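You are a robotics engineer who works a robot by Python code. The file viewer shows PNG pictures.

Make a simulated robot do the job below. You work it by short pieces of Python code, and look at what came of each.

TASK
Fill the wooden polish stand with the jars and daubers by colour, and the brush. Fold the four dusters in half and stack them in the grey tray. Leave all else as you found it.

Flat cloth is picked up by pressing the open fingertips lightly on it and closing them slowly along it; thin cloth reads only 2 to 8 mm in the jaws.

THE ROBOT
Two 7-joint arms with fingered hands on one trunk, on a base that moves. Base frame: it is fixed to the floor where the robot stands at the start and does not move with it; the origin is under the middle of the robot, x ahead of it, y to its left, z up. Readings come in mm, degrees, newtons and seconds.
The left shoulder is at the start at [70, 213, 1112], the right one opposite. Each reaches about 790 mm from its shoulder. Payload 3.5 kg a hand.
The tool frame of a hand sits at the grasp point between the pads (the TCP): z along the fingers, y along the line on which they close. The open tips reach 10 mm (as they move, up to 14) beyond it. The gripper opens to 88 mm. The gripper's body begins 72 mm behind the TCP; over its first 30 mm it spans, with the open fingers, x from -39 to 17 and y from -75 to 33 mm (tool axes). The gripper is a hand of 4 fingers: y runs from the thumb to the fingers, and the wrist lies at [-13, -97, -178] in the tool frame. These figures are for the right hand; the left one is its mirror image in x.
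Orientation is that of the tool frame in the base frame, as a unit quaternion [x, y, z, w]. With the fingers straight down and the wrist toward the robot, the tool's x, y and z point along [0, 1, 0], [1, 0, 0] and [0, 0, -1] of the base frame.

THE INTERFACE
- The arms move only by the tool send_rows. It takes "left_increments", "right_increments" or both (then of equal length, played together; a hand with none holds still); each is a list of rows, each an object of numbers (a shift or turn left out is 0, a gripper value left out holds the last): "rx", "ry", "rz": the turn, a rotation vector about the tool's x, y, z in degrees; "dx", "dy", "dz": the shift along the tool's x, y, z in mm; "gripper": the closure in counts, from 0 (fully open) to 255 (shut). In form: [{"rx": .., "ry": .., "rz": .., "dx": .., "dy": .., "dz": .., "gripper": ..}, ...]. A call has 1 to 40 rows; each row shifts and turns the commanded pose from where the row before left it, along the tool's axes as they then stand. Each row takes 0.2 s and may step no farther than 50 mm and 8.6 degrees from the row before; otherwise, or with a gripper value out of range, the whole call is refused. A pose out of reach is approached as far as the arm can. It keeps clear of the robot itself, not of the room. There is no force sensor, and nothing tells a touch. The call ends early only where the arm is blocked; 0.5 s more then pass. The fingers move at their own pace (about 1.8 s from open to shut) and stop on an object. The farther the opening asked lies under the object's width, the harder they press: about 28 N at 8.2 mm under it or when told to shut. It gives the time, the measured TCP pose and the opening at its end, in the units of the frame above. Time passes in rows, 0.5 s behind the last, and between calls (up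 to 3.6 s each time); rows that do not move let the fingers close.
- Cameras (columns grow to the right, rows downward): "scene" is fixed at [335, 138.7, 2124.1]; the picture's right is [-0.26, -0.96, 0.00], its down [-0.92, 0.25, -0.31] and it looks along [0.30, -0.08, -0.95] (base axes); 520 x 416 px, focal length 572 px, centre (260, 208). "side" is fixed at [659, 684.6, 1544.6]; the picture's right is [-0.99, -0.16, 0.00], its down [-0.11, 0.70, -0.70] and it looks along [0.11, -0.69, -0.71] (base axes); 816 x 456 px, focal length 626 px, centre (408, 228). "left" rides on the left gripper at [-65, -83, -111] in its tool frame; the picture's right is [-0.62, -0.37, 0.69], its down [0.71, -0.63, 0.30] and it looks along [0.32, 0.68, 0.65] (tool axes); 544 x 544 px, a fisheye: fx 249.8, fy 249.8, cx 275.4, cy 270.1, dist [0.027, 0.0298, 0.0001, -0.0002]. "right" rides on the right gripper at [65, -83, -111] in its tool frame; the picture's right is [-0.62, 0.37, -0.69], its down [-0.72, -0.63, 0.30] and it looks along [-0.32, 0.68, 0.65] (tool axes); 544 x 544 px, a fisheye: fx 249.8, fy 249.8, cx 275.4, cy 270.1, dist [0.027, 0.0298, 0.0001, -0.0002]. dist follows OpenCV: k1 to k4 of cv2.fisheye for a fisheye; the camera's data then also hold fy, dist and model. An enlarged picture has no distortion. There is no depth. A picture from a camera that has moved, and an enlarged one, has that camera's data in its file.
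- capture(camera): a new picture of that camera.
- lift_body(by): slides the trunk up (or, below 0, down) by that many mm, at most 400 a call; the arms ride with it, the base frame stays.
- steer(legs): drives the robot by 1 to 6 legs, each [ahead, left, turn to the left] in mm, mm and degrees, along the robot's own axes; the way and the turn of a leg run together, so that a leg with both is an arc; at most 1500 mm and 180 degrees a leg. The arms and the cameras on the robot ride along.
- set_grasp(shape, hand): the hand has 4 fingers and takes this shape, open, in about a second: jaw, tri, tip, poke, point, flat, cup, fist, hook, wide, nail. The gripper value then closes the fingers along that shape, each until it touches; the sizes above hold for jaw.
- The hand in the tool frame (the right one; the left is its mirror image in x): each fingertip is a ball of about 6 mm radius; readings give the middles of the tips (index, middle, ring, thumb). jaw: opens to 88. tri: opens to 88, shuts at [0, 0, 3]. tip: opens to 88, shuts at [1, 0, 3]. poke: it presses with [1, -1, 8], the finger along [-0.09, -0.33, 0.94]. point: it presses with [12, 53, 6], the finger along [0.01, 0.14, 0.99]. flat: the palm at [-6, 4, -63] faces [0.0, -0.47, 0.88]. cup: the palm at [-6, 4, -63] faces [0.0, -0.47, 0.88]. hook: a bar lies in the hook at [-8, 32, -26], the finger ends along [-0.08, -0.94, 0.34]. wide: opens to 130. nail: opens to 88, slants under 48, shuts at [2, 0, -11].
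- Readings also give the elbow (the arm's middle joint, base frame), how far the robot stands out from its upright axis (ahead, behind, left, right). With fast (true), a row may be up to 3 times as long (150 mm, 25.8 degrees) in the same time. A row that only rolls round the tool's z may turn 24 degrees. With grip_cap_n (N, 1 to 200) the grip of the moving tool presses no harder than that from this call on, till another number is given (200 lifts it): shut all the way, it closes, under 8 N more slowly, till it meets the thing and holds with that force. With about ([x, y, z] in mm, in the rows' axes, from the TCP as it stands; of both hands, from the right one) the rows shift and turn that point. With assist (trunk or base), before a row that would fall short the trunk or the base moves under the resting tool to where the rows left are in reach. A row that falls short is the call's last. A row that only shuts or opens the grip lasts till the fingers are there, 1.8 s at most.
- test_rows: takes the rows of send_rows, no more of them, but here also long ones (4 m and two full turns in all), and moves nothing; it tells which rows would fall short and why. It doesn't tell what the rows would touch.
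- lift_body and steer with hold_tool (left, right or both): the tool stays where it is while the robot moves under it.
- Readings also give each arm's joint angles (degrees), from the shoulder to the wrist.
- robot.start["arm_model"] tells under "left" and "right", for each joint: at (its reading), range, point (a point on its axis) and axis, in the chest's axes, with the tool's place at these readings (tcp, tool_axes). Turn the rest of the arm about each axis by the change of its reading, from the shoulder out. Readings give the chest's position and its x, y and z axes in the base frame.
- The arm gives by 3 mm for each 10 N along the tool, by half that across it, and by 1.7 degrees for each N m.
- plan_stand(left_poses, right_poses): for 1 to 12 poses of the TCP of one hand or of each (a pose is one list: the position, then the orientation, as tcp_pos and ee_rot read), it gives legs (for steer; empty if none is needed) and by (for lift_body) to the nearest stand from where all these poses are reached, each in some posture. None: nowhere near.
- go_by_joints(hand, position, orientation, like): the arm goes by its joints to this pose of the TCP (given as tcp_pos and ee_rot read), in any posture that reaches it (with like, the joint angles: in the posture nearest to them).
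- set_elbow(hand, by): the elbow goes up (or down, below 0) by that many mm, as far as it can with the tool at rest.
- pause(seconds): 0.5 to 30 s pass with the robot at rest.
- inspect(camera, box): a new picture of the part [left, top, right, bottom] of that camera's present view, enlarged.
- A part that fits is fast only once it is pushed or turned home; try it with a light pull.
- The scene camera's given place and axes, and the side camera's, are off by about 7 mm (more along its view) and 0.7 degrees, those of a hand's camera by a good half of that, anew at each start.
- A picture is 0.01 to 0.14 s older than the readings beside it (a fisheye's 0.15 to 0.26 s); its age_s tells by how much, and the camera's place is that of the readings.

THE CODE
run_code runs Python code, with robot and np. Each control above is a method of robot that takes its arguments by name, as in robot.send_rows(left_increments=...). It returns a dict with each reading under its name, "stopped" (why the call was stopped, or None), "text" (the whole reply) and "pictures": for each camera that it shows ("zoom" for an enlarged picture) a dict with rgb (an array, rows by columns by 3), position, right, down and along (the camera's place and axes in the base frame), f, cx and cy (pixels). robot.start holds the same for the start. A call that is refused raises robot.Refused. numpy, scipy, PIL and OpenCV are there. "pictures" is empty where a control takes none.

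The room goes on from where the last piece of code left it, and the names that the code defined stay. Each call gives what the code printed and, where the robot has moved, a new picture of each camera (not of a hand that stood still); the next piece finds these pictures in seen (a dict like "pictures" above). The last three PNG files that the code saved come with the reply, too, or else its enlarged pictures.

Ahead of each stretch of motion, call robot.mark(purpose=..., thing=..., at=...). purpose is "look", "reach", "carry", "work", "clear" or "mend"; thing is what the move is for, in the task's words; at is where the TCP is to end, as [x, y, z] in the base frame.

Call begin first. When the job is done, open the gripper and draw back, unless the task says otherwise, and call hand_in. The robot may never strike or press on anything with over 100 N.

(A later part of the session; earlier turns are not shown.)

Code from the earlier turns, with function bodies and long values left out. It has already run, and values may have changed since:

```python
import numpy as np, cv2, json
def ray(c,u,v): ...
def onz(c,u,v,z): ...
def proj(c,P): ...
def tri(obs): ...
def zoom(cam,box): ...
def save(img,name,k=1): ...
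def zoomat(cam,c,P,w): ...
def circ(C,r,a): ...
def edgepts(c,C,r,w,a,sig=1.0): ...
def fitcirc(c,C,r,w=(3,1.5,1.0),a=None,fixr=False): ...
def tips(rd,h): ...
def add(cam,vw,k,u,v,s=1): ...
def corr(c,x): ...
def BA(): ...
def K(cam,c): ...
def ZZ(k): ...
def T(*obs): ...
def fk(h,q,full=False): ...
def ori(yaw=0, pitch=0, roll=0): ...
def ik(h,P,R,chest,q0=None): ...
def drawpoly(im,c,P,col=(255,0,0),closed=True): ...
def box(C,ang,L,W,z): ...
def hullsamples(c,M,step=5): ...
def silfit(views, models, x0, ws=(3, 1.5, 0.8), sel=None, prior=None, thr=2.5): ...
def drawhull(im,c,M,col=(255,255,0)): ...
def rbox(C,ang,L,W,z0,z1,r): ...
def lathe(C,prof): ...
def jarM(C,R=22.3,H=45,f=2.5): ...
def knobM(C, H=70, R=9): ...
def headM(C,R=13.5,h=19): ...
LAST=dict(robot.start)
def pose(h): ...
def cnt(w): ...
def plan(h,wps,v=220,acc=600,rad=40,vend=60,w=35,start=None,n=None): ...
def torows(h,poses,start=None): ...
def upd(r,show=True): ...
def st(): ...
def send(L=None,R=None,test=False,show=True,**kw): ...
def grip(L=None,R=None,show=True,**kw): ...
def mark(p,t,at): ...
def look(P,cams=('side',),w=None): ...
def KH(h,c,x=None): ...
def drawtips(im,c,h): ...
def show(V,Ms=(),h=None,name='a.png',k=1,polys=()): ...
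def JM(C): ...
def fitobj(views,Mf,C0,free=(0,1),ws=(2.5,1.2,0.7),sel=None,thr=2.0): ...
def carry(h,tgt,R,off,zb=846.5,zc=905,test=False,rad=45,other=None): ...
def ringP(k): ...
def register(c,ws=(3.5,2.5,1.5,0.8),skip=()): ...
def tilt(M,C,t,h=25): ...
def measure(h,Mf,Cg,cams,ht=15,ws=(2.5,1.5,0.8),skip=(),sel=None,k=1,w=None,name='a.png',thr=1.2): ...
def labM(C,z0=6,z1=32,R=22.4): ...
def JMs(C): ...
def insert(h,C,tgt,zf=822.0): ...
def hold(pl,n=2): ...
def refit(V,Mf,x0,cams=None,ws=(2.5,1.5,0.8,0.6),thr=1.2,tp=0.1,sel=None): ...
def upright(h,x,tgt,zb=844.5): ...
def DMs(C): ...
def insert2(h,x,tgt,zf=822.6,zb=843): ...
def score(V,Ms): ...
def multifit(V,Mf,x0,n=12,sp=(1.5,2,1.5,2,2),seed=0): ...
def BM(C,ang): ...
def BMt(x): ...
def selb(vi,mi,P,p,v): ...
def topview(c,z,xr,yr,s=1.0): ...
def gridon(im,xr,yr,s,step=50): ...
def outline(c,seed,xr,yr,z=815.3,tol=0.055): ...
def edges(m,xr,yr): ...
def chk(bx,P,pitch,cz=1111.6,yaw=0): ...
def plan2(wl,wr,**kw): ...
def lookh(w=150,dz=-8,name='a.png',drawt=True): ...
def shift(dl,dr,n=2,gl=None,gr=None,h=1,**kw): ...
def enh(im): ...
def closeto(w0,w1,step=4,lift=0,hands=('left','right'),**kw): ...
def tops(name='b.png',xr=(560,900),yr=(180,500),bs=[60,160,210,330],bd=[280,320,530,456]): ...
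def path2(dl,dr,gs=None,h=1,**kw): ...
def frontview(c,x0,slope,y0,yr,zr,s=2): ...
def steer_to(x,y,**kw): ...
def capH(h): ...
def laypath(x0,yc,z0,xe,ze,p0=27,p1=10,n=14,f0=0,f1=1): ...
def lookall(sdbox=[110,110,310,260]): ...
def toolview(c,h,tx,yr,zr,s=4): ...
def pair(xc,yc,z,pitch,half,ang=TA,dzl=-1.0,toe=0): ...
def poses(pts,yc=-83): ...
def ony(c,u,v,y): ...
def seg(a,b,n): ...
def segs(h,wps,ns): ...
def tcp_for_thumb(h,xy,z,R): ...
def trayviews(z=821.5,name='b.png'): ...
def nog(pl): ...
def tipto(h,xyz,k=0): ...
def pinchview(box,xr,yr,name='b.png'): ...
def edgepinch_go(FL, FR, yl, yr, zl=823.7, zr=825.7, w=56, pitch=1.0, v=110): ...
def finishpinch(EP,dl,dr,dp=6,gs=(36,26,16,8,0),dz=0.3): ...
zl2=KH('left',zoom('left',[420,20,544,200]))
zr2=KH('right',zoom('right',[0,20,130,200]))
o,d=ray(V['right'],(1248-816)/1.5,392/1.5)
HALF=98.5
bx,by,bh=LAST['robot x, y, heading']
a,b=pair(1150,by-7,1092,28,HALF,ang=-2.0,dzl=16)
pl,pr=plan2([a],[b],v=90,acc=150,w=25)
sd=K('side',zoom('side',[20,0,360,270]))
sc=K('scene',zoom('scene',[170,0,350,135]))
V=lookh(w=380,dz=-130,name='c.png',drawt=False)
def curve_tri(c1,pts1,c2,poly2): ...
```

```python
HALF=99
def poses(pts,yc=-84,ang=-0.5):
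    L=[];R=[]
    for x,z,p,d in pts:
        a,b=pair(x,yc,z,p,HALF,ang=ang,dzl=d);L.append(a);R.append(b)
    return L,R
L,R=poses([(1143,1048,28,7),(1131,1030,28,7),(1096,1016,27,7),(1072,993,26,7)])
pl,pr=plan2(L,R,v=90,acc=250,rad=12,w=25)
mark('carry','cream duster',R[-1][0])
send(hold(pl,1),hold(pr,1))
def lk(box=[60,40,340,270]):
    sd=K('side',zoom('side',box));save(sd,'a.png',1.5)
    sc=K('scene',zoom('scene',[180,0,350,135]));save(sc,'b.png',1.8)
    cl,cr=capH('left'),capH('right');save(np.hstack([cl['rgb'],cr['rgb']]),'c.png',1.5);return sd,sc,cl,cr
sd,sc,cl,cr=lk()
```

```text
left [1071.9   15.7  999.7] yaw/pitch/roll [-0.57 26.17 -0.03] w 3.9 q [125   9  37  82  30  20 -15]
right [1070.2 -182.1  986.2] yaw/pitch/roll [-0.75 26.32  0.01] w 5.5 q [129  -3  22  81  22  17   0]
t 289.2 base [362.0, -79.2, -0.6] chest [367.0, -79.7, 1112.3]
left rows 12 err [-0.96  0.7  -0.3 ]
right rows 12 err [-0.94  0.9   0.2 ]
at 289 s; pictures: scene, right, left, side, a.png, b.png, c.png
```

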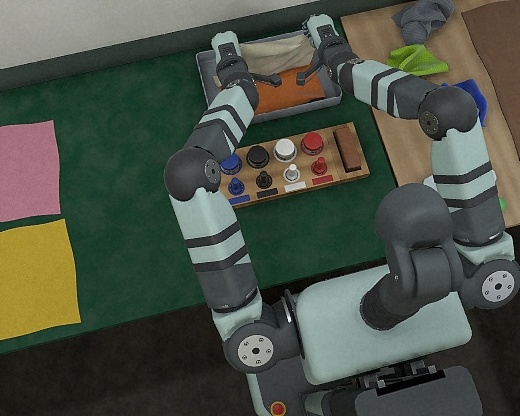

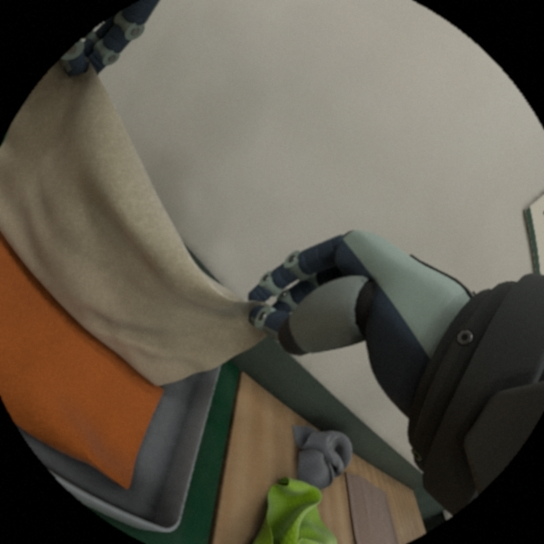

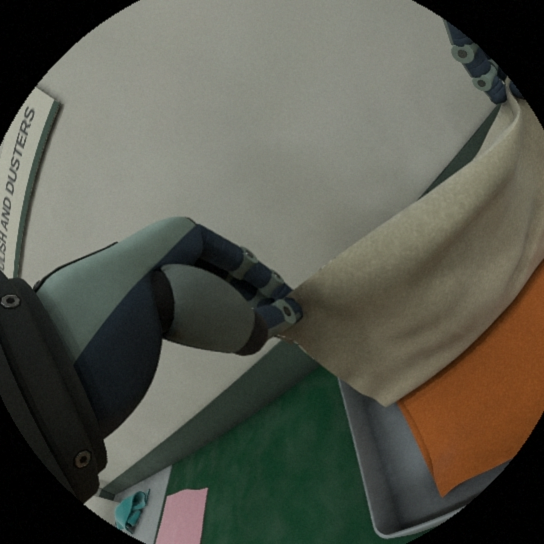

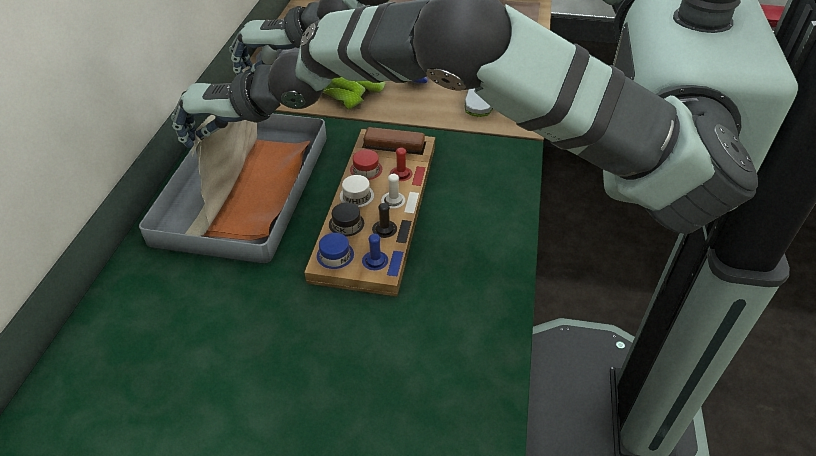

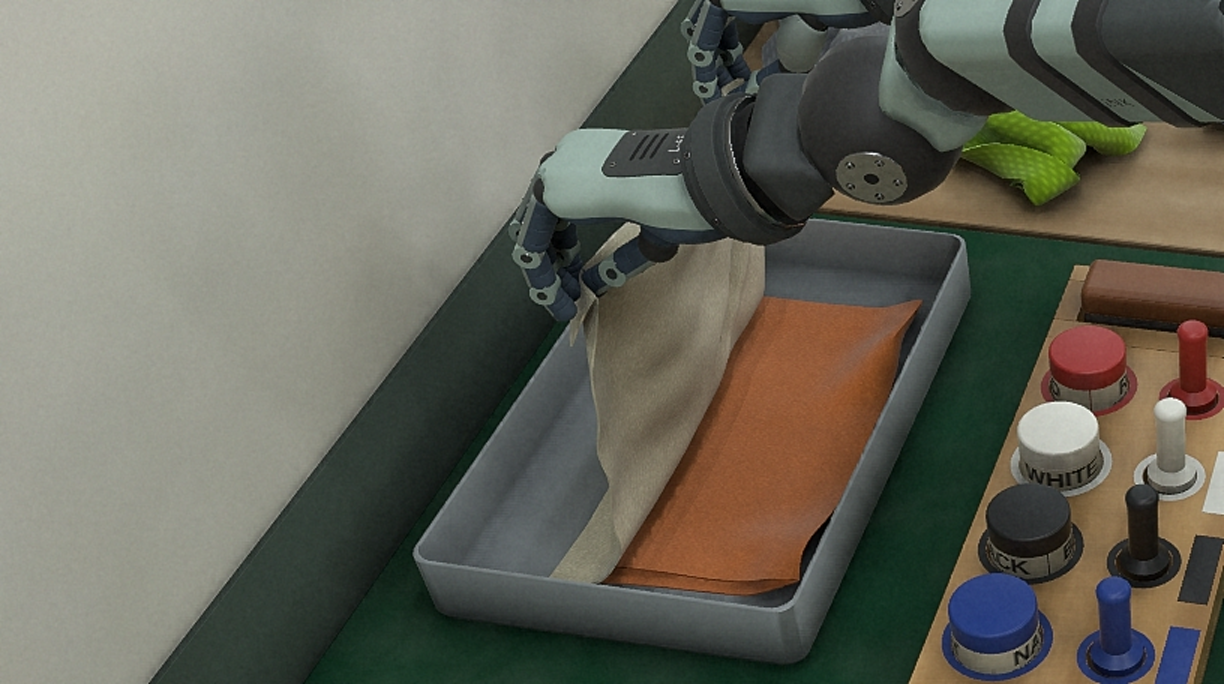

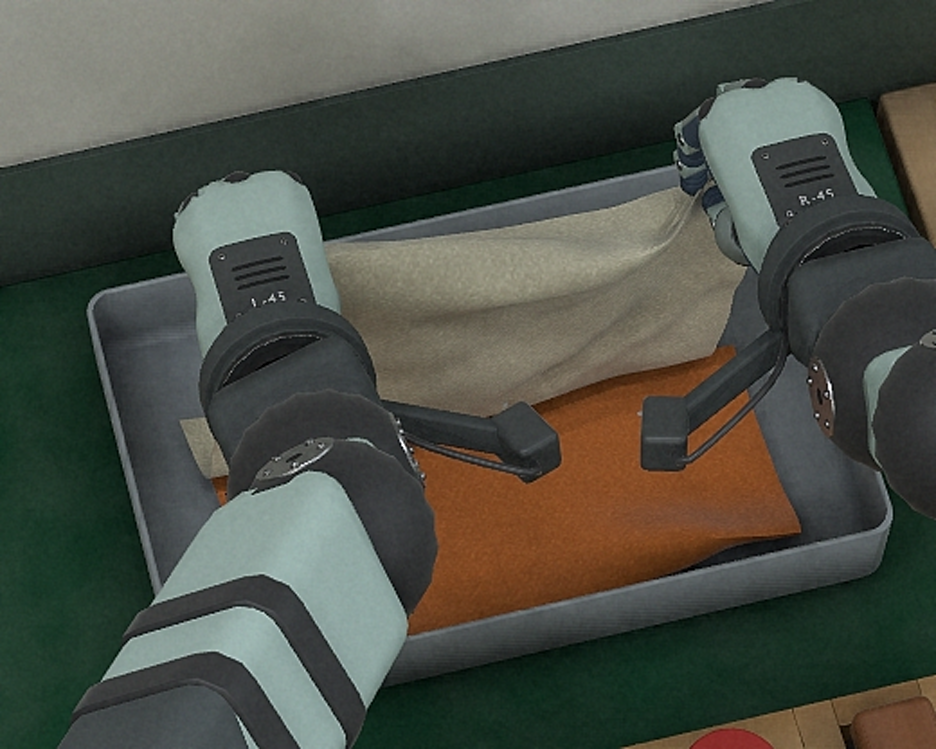

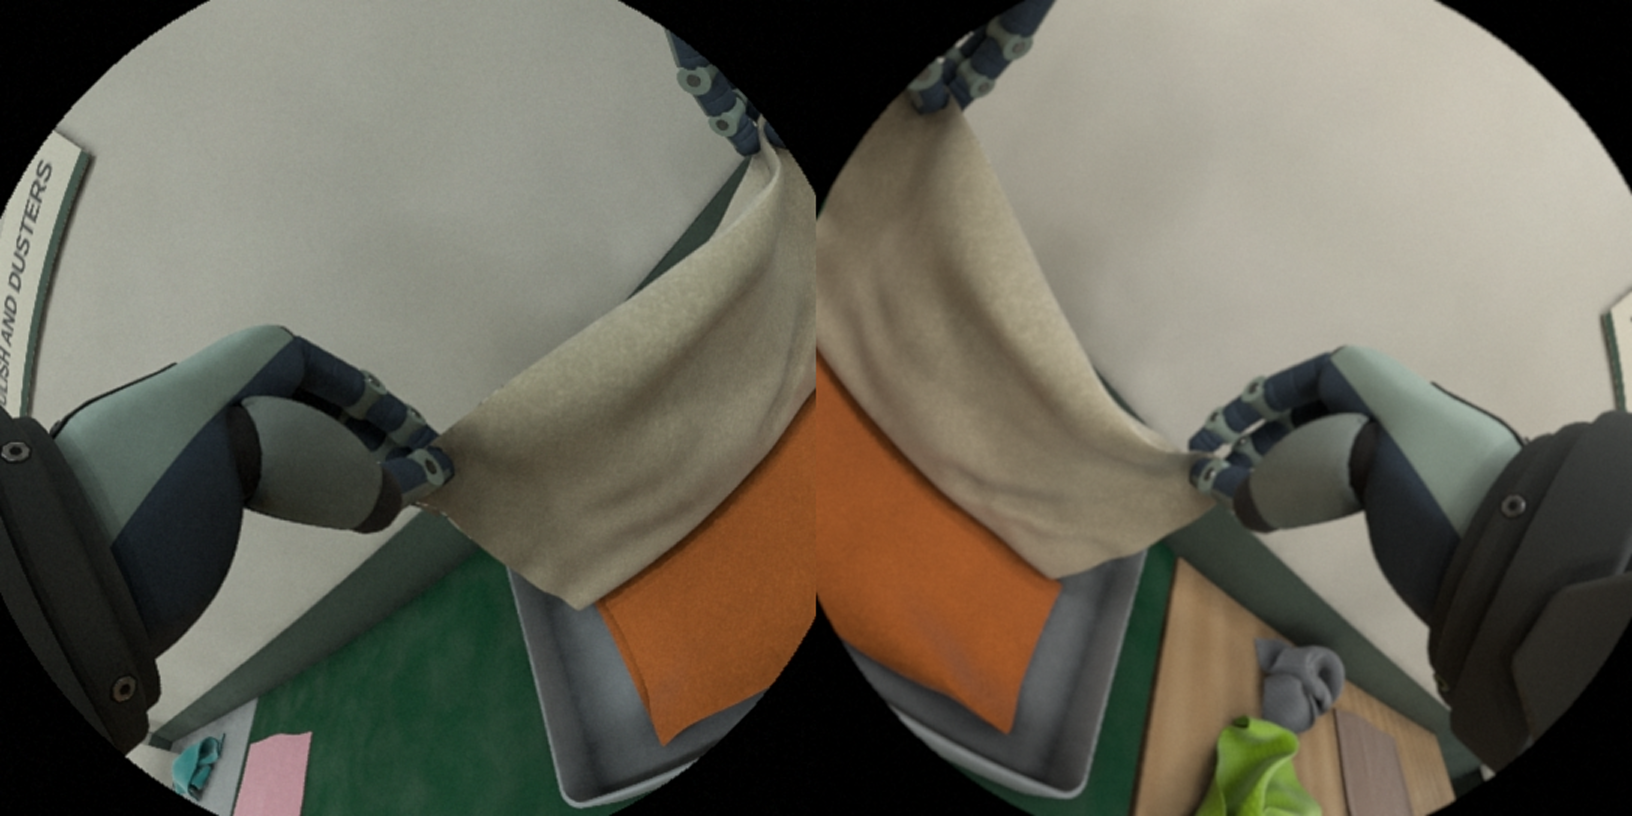

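```python
print(onz(sc,179/1.8,420/1.8,820))
L,R=poses([(1050,989,25,7),(1012,948,22,7)],yc=-89)
pl,pr=plan2(L,R,v=80,acc=250,rad=12,w=25)
send(hold(pl,1),hold(pr,1))
sd,sc,cl,cr=lk([100,60,340,270])
xr=(950,1200);yr=(-270,110)
save(np.hstack([gridon(topview(c,821,xr,yr,2),xr,yr,2,25) for c in [sc,sd]]),'b.png',1)
```

```text
[1128.12   52.68  820.  ]
left [1012.6    9.6  955.4] yaw/pitch/roll [-0.24 21.6  -0.04] w 3.9 q [126  11  39  95  36  27  -8]
right [1011.5 -188.6  940.8] yaw/pitch/roll [-0.26 21.68  0.05] w 5.5 q [131  -1  22  96  23  24   3]
t 291.4 base [362.0, -79.2, -0.6] chest [366.8, -79.7, 1112.1]
left rows 8 err [-0.26 -0.4   0.4 ]
right rows 8 err [ 0.36 -0.6  -0.2 ]
at 291 s; pictures: scene, right, left, side, a.png, c.png, b.png
```

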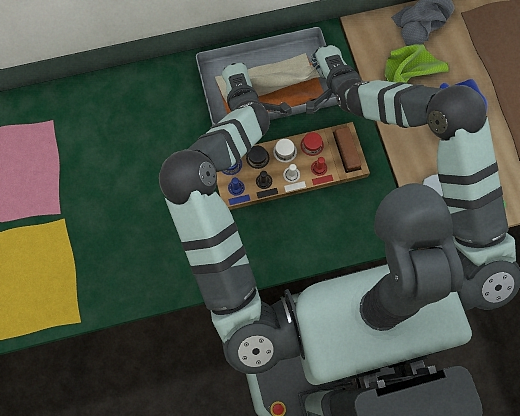

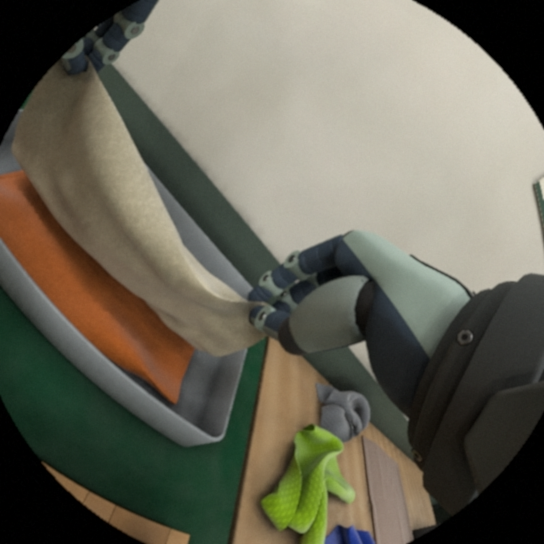

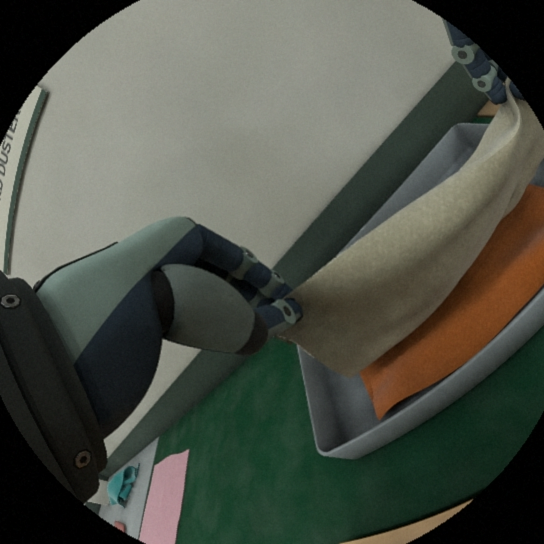

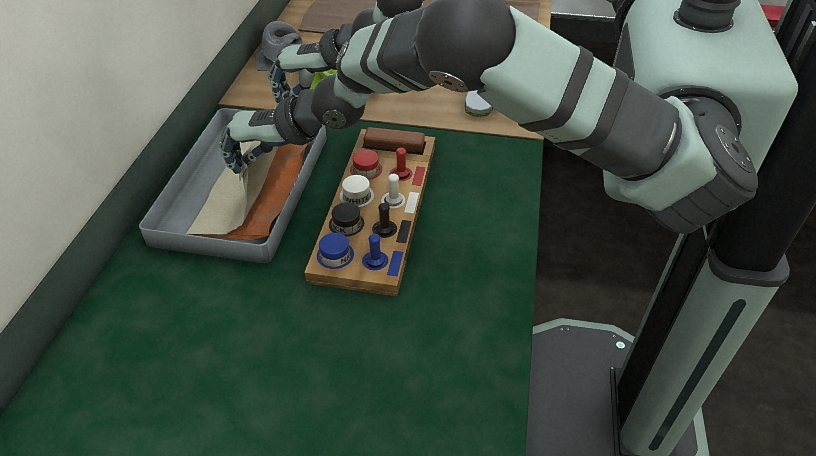

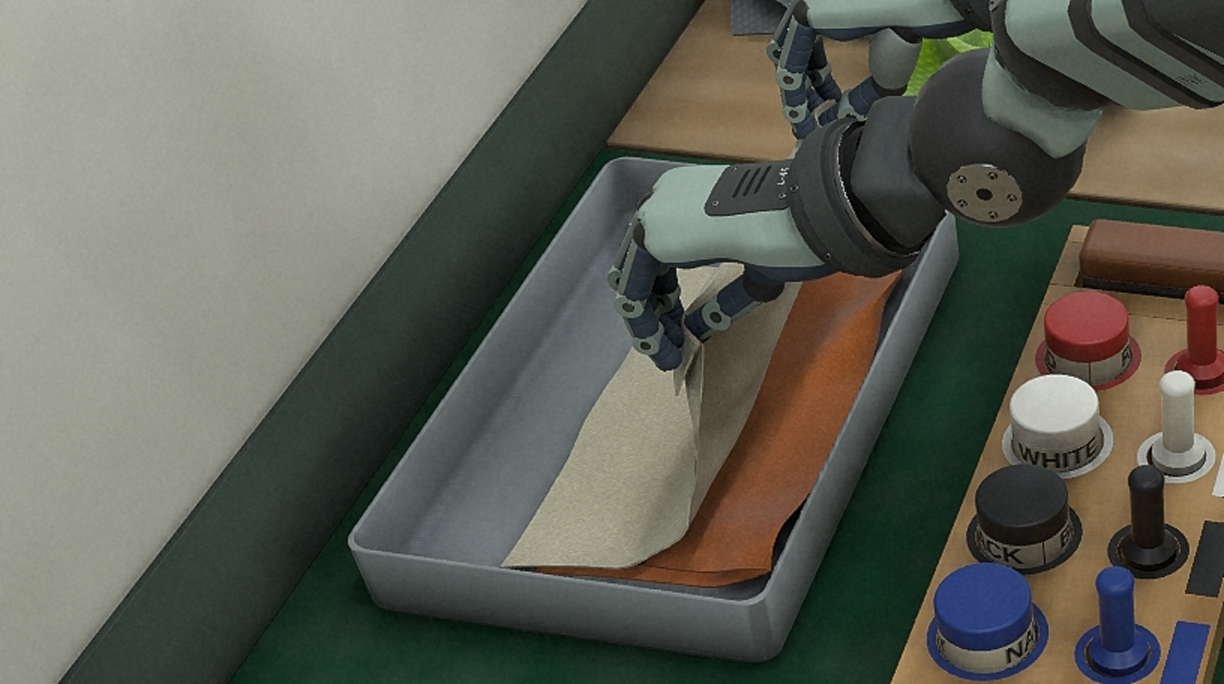

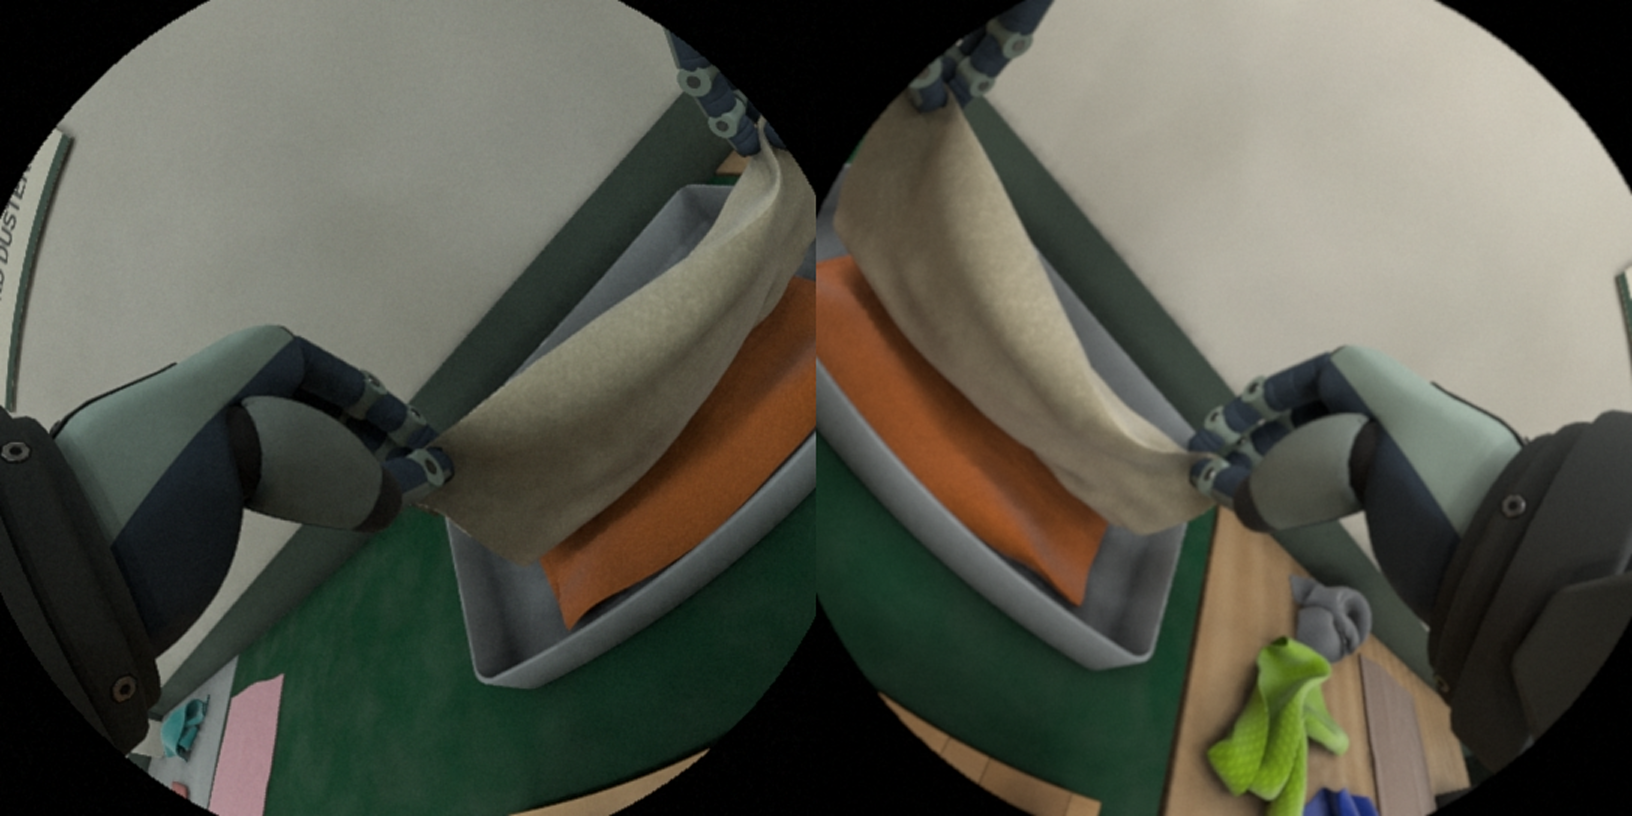

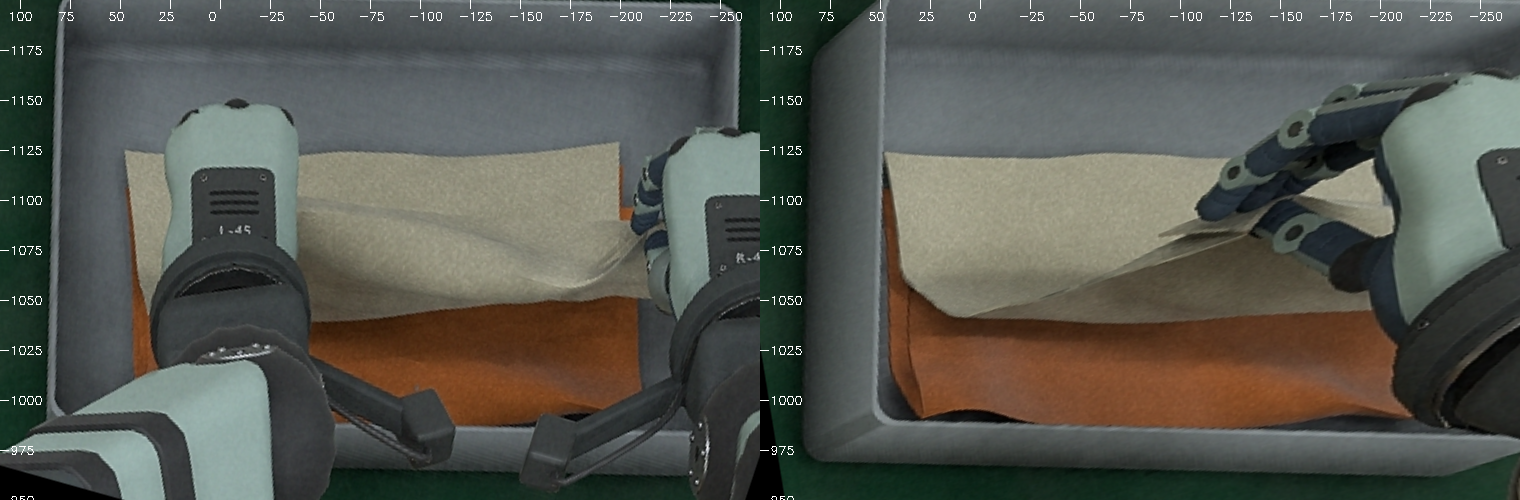

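```python
def two(pts,ang=1.0):
    L=[];R=[]
    for xl,xr_,yc,zl,zr,p in pts:
        L.append((np.array([xl,yc+HALF,zl]),ori(ang,p),None));R.append((np.array([xr_,yc-HALF,zr]),ori(ang,p),None))
    return L,R
L,R=two([(996,998,-85,924,910,20),(1025,1021,-80,903,894,22),(1072,1062,-75,877,873,25)])
pl,pr=plan2(L,R,v=70,acc=250,rad=10,w=25)
mark('work','cream duster',R[-1][0])
send(hold(pl,1),hold(pr,1))
sd,sc,cl,cr=lk([130,90,330,270])
save(np.hstack([gridon(topview(c,824,xr,yr,2),xr,yr,2,25) for c in [sc,sd]]),'b.png',1)
```

```text
left [1072.9   24.   876.7] yaw/pitch/roll [ 0.83 25.16 -0.02] w 3.9 q [111   6  32  77  24  30 -14]
right [1062.9 -173.7  873.1] yaw/pitch/roll [ 1.33 24.9  -0.38] w 5.5 q [114  -5  18  78  18  26   0]
t 293.9 base [362.0, -79.2, -0.6] chest [367.4, -79.6, 1112.1]
left rows 12 err [ 0.9  0.  -0.3]
right rows 12 err [0.9 0.3 0.1]
at 294 s; pictures: scene, right, left, side, a.png, c.png, b.png
```

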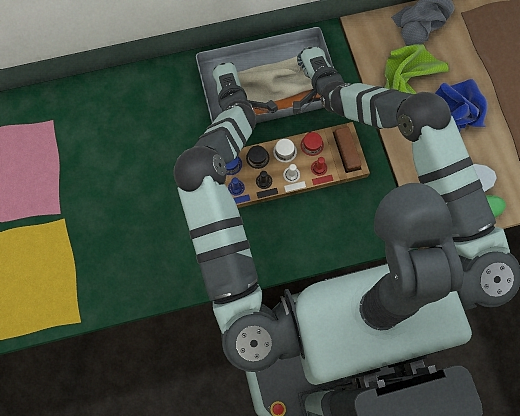

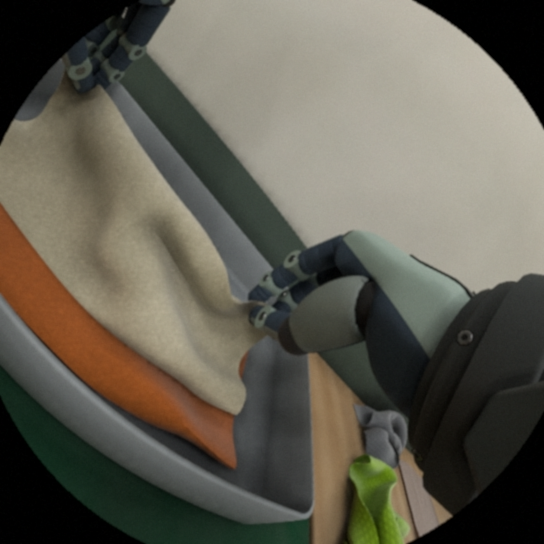

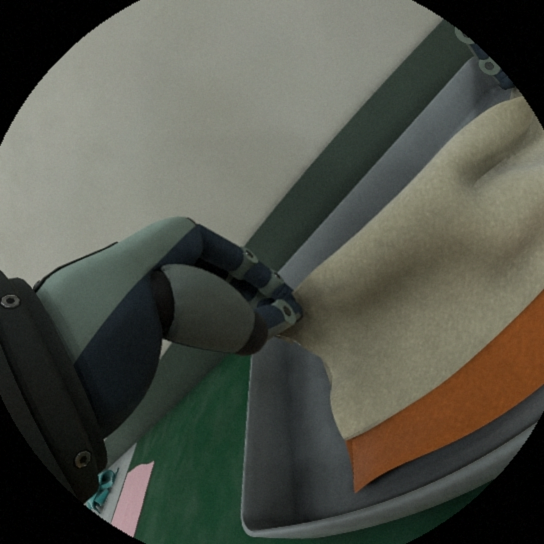

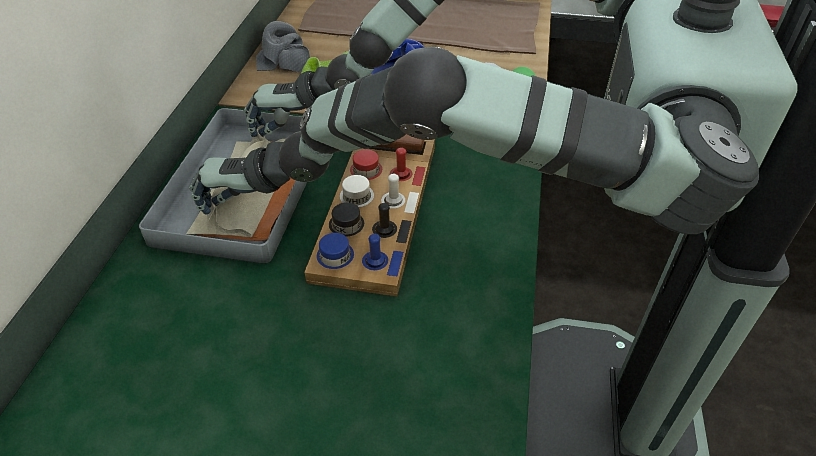

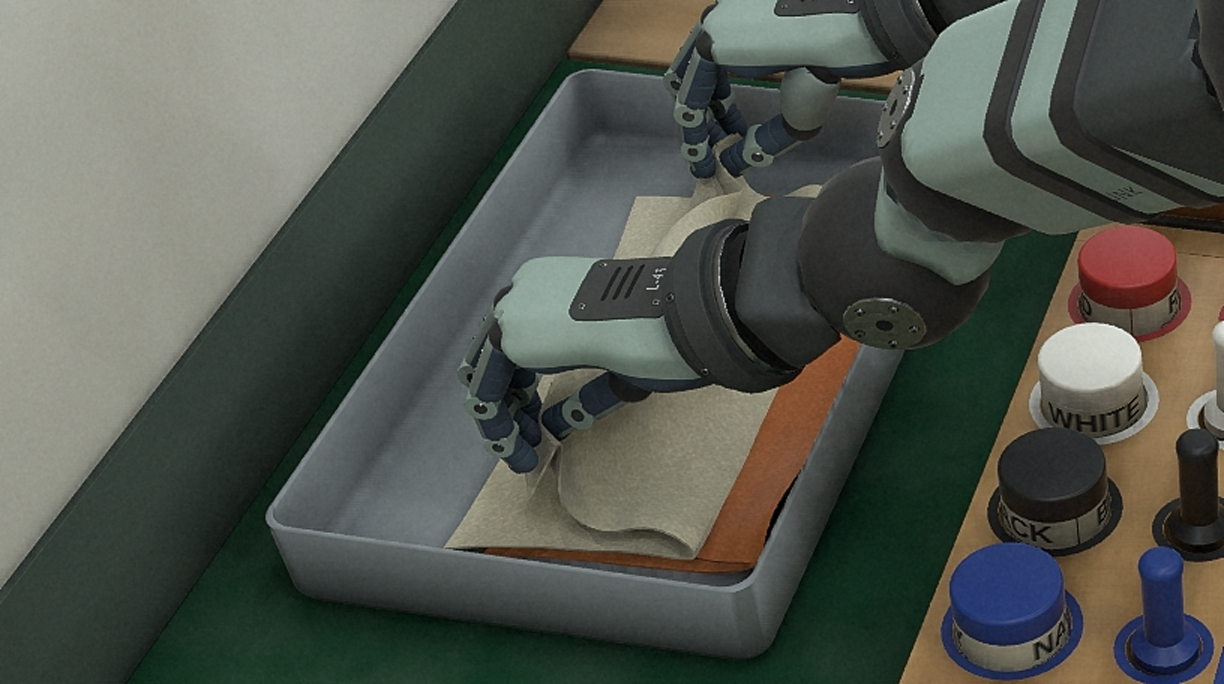

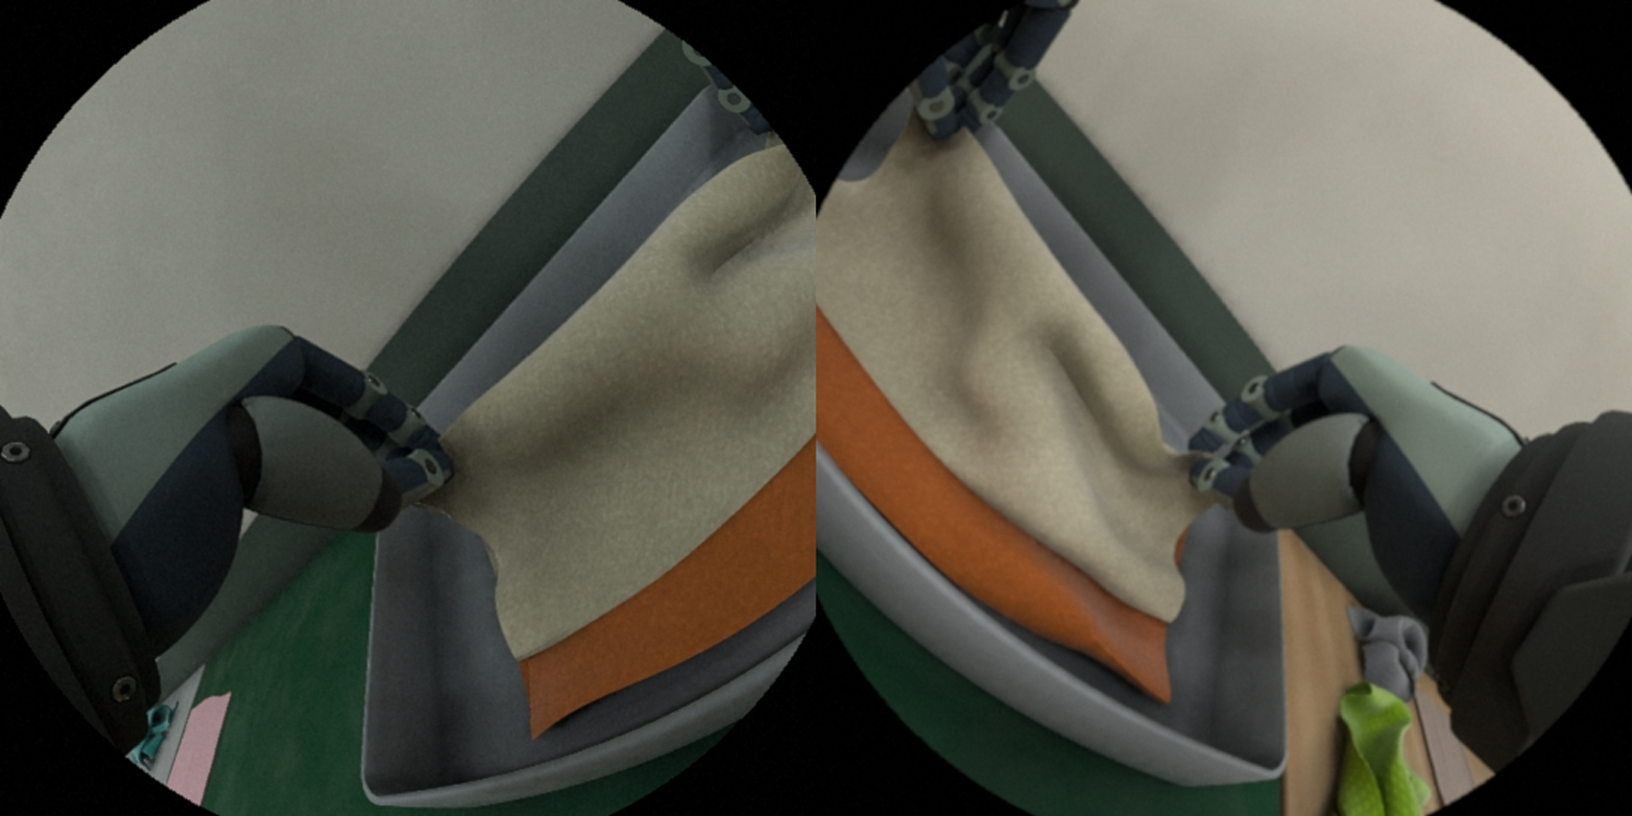

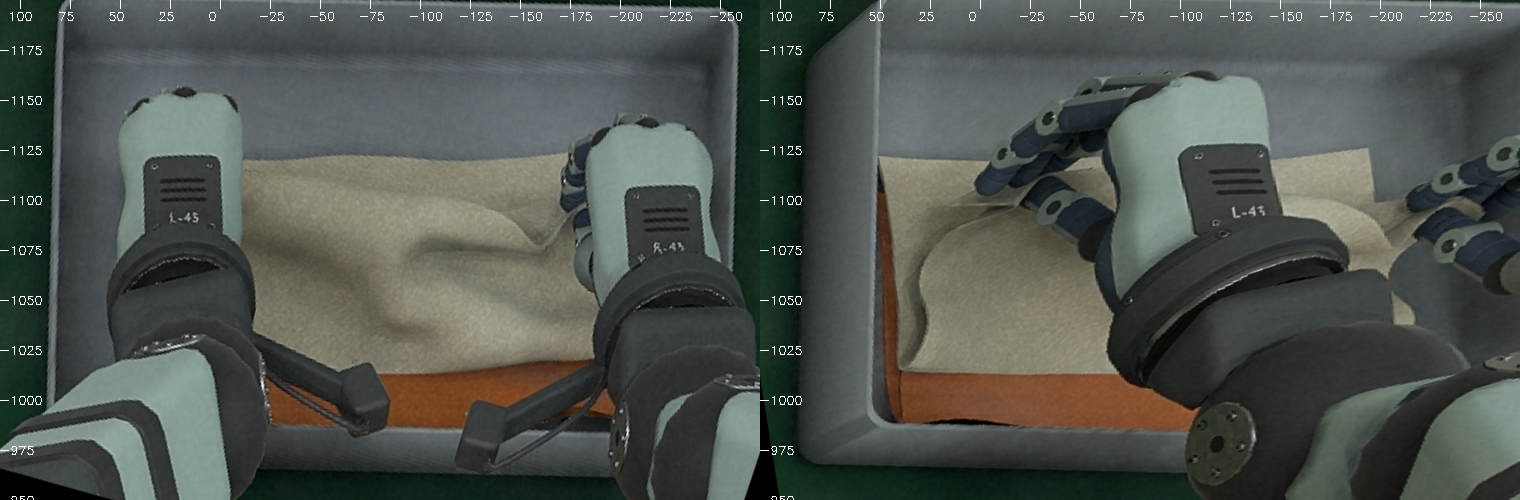

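```python
L,R=two([(1030,1026,-80,915,904,22),(990,992,-84,922,909,18),(980,982,-84,905,893,17)])
pl,pr=plan2(L,R,v=80,acc=250,rad=10,w=25)
mark('mend','cream duster',R[-1][0])
send(hold(pl,1),hold(pr,1))
sd,sc,cl,cr=lk([130,90,330,270])
save(np.hstack([gridon(topview(c,824,xr,yr,2),xr,yr,2,25) for c in [sc,sd]]),'b.png',1)
```

```text
left [979.3  14.7 905.5] yaw/pitch/roll [ 0.8  17.17  0.13] w 3.9 q [123  11  38 100  39  30  -3]
right [ 981.3 -182.9  893.1] yaw/pitch/roll [ 0.61 17.33  0.32] w 5.5 q [128  -2  22 100  22  26   5]
t 296.4 base [362.0, -79.2, -0.6] chest [366.6, -79.6, 1111.8]
left rows 11 err [-0.7 -0.3  0.5]
right rows 11 err [-0.7  0.1  0.1]
at 297 s; pictures: scene, right, left, side, a.png, c.png, b.png
```

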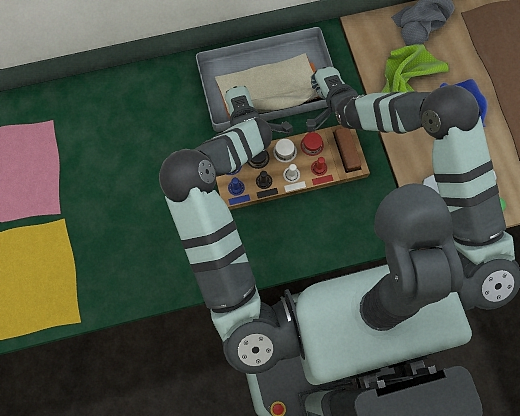

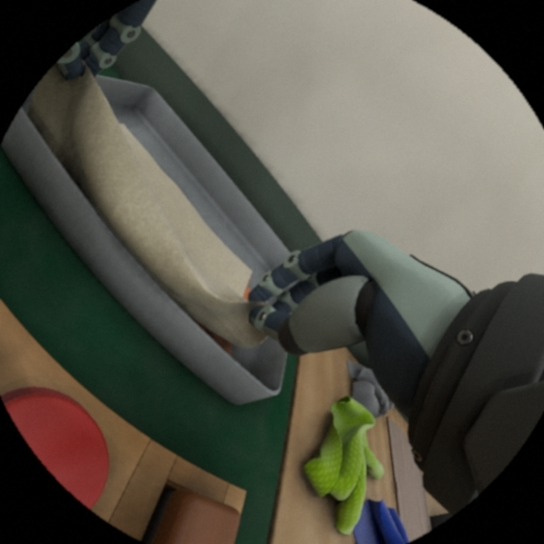

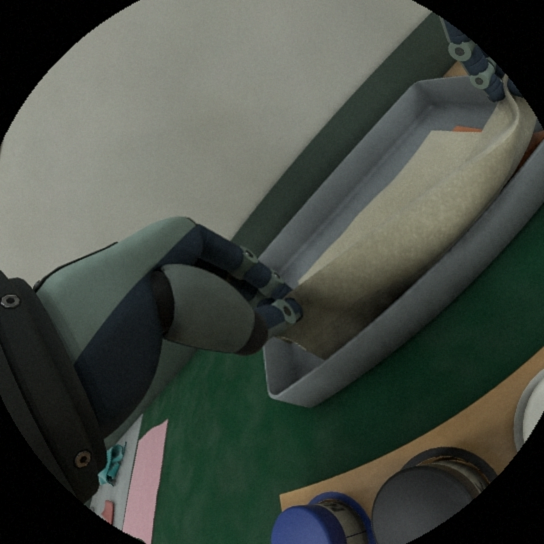

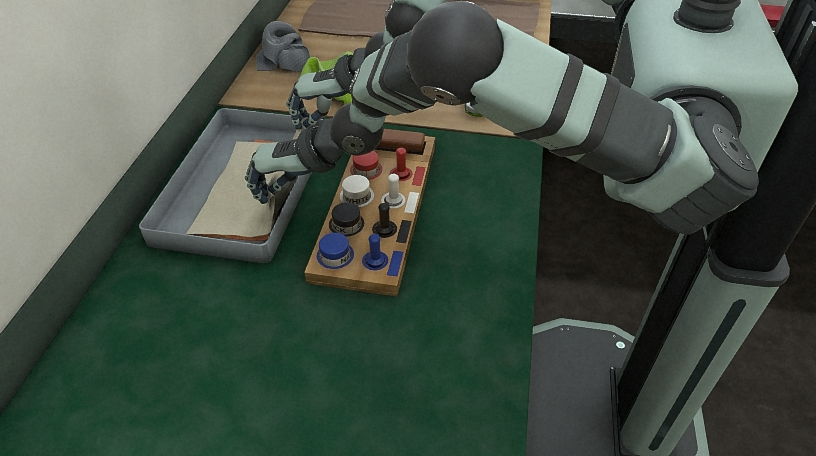

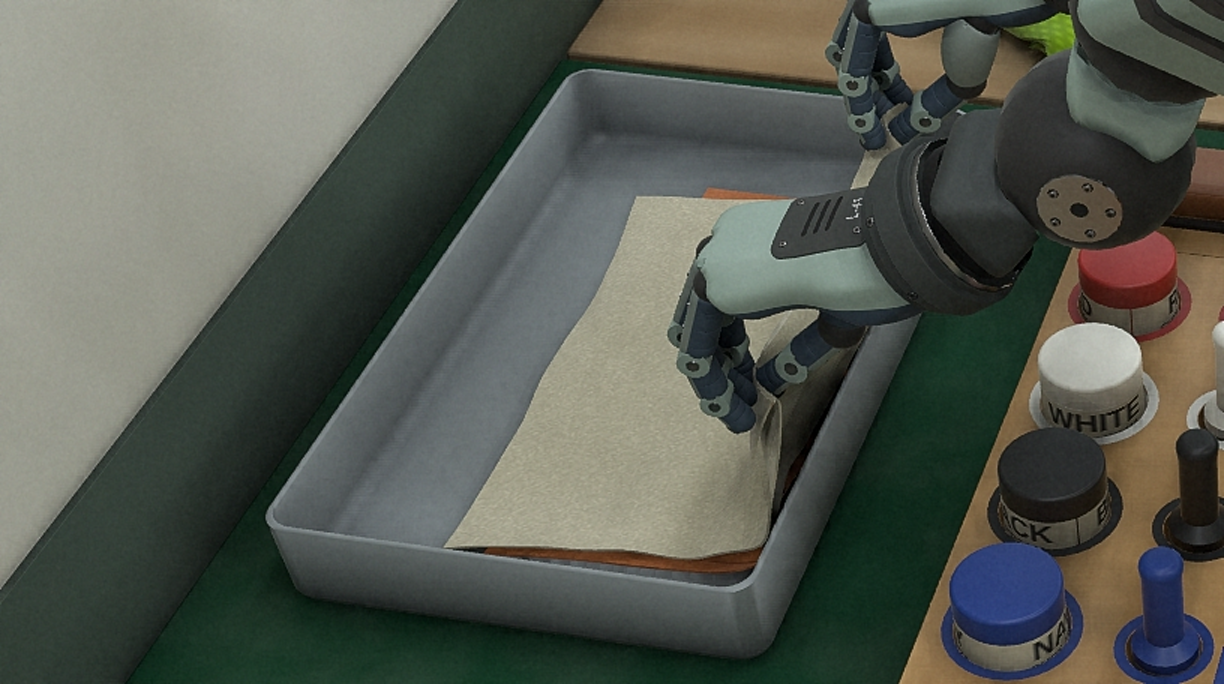

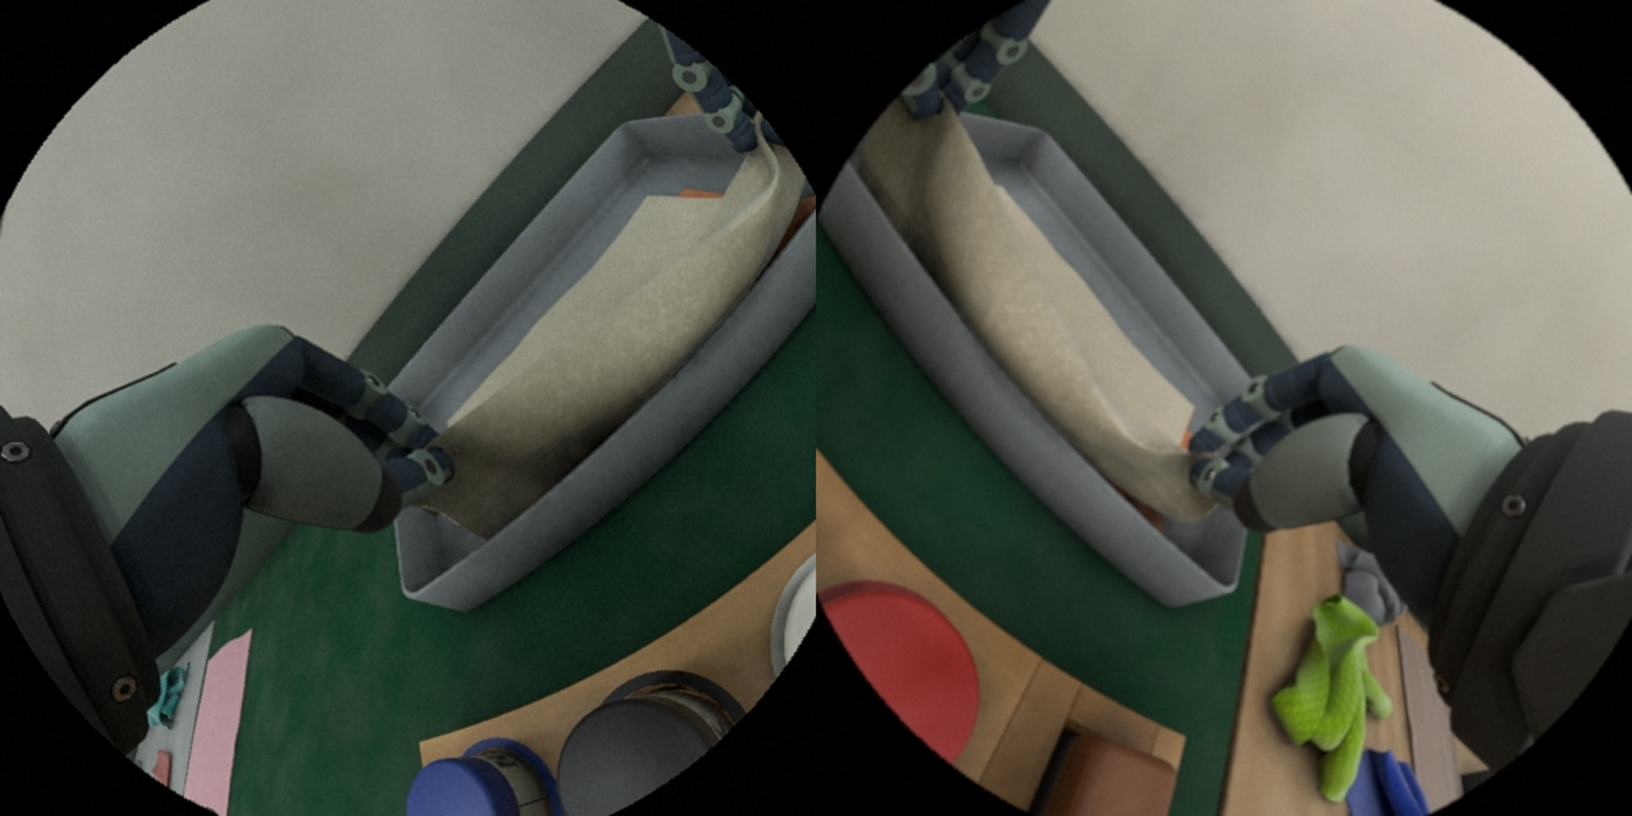

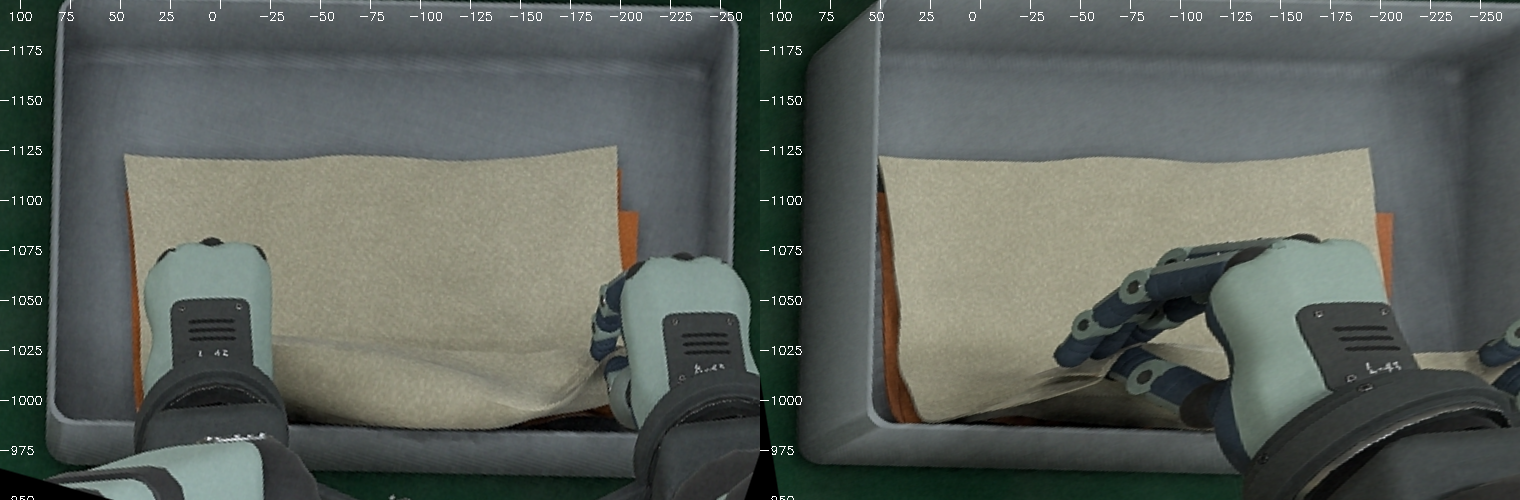

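```python
L,R=two([(1003,1002,-82,892,882,19),(1045,1036,-78,878,873,23),(1078,1066,-75,868,868,25)])
pl,pr=plan2(L,R,v=65,acc=250,rad=15,w=25)
mark('work','cream duster',R[-1][0])
send(hold(pl,1),hold(pr,1))
sd,sc,cl,cr=lk([150,110,310,260])
save(np.hstack([gridon(topview(c,826,xr,yr,2),xr,yr,2,25) for c in [sc,sd]]),'b.png',1)
```

```text
left [1078.2   24.   867.5] yaw/pitch/roll [ 1.27 24.83 -0.11] w 3.9 q [109   6  32  74  24  29 -14]
right [1065.7 -173.8  867.9] yaw/pitch/roll [ 1.11 24.75 -0.16] w 5.5 q [113  -6  18  76  18  26   0]
t 299.3 base [362.0, -79.2, -0.6] chest [367.2, -79.7, 1111.8]
left rows 11 err [ 0.2  0.  -0.5]
right rows 11 err [-0.3  0.2 -0.1]
at 301 s; pictures: scene, right, left, side, a.png, c.png, b.png
```

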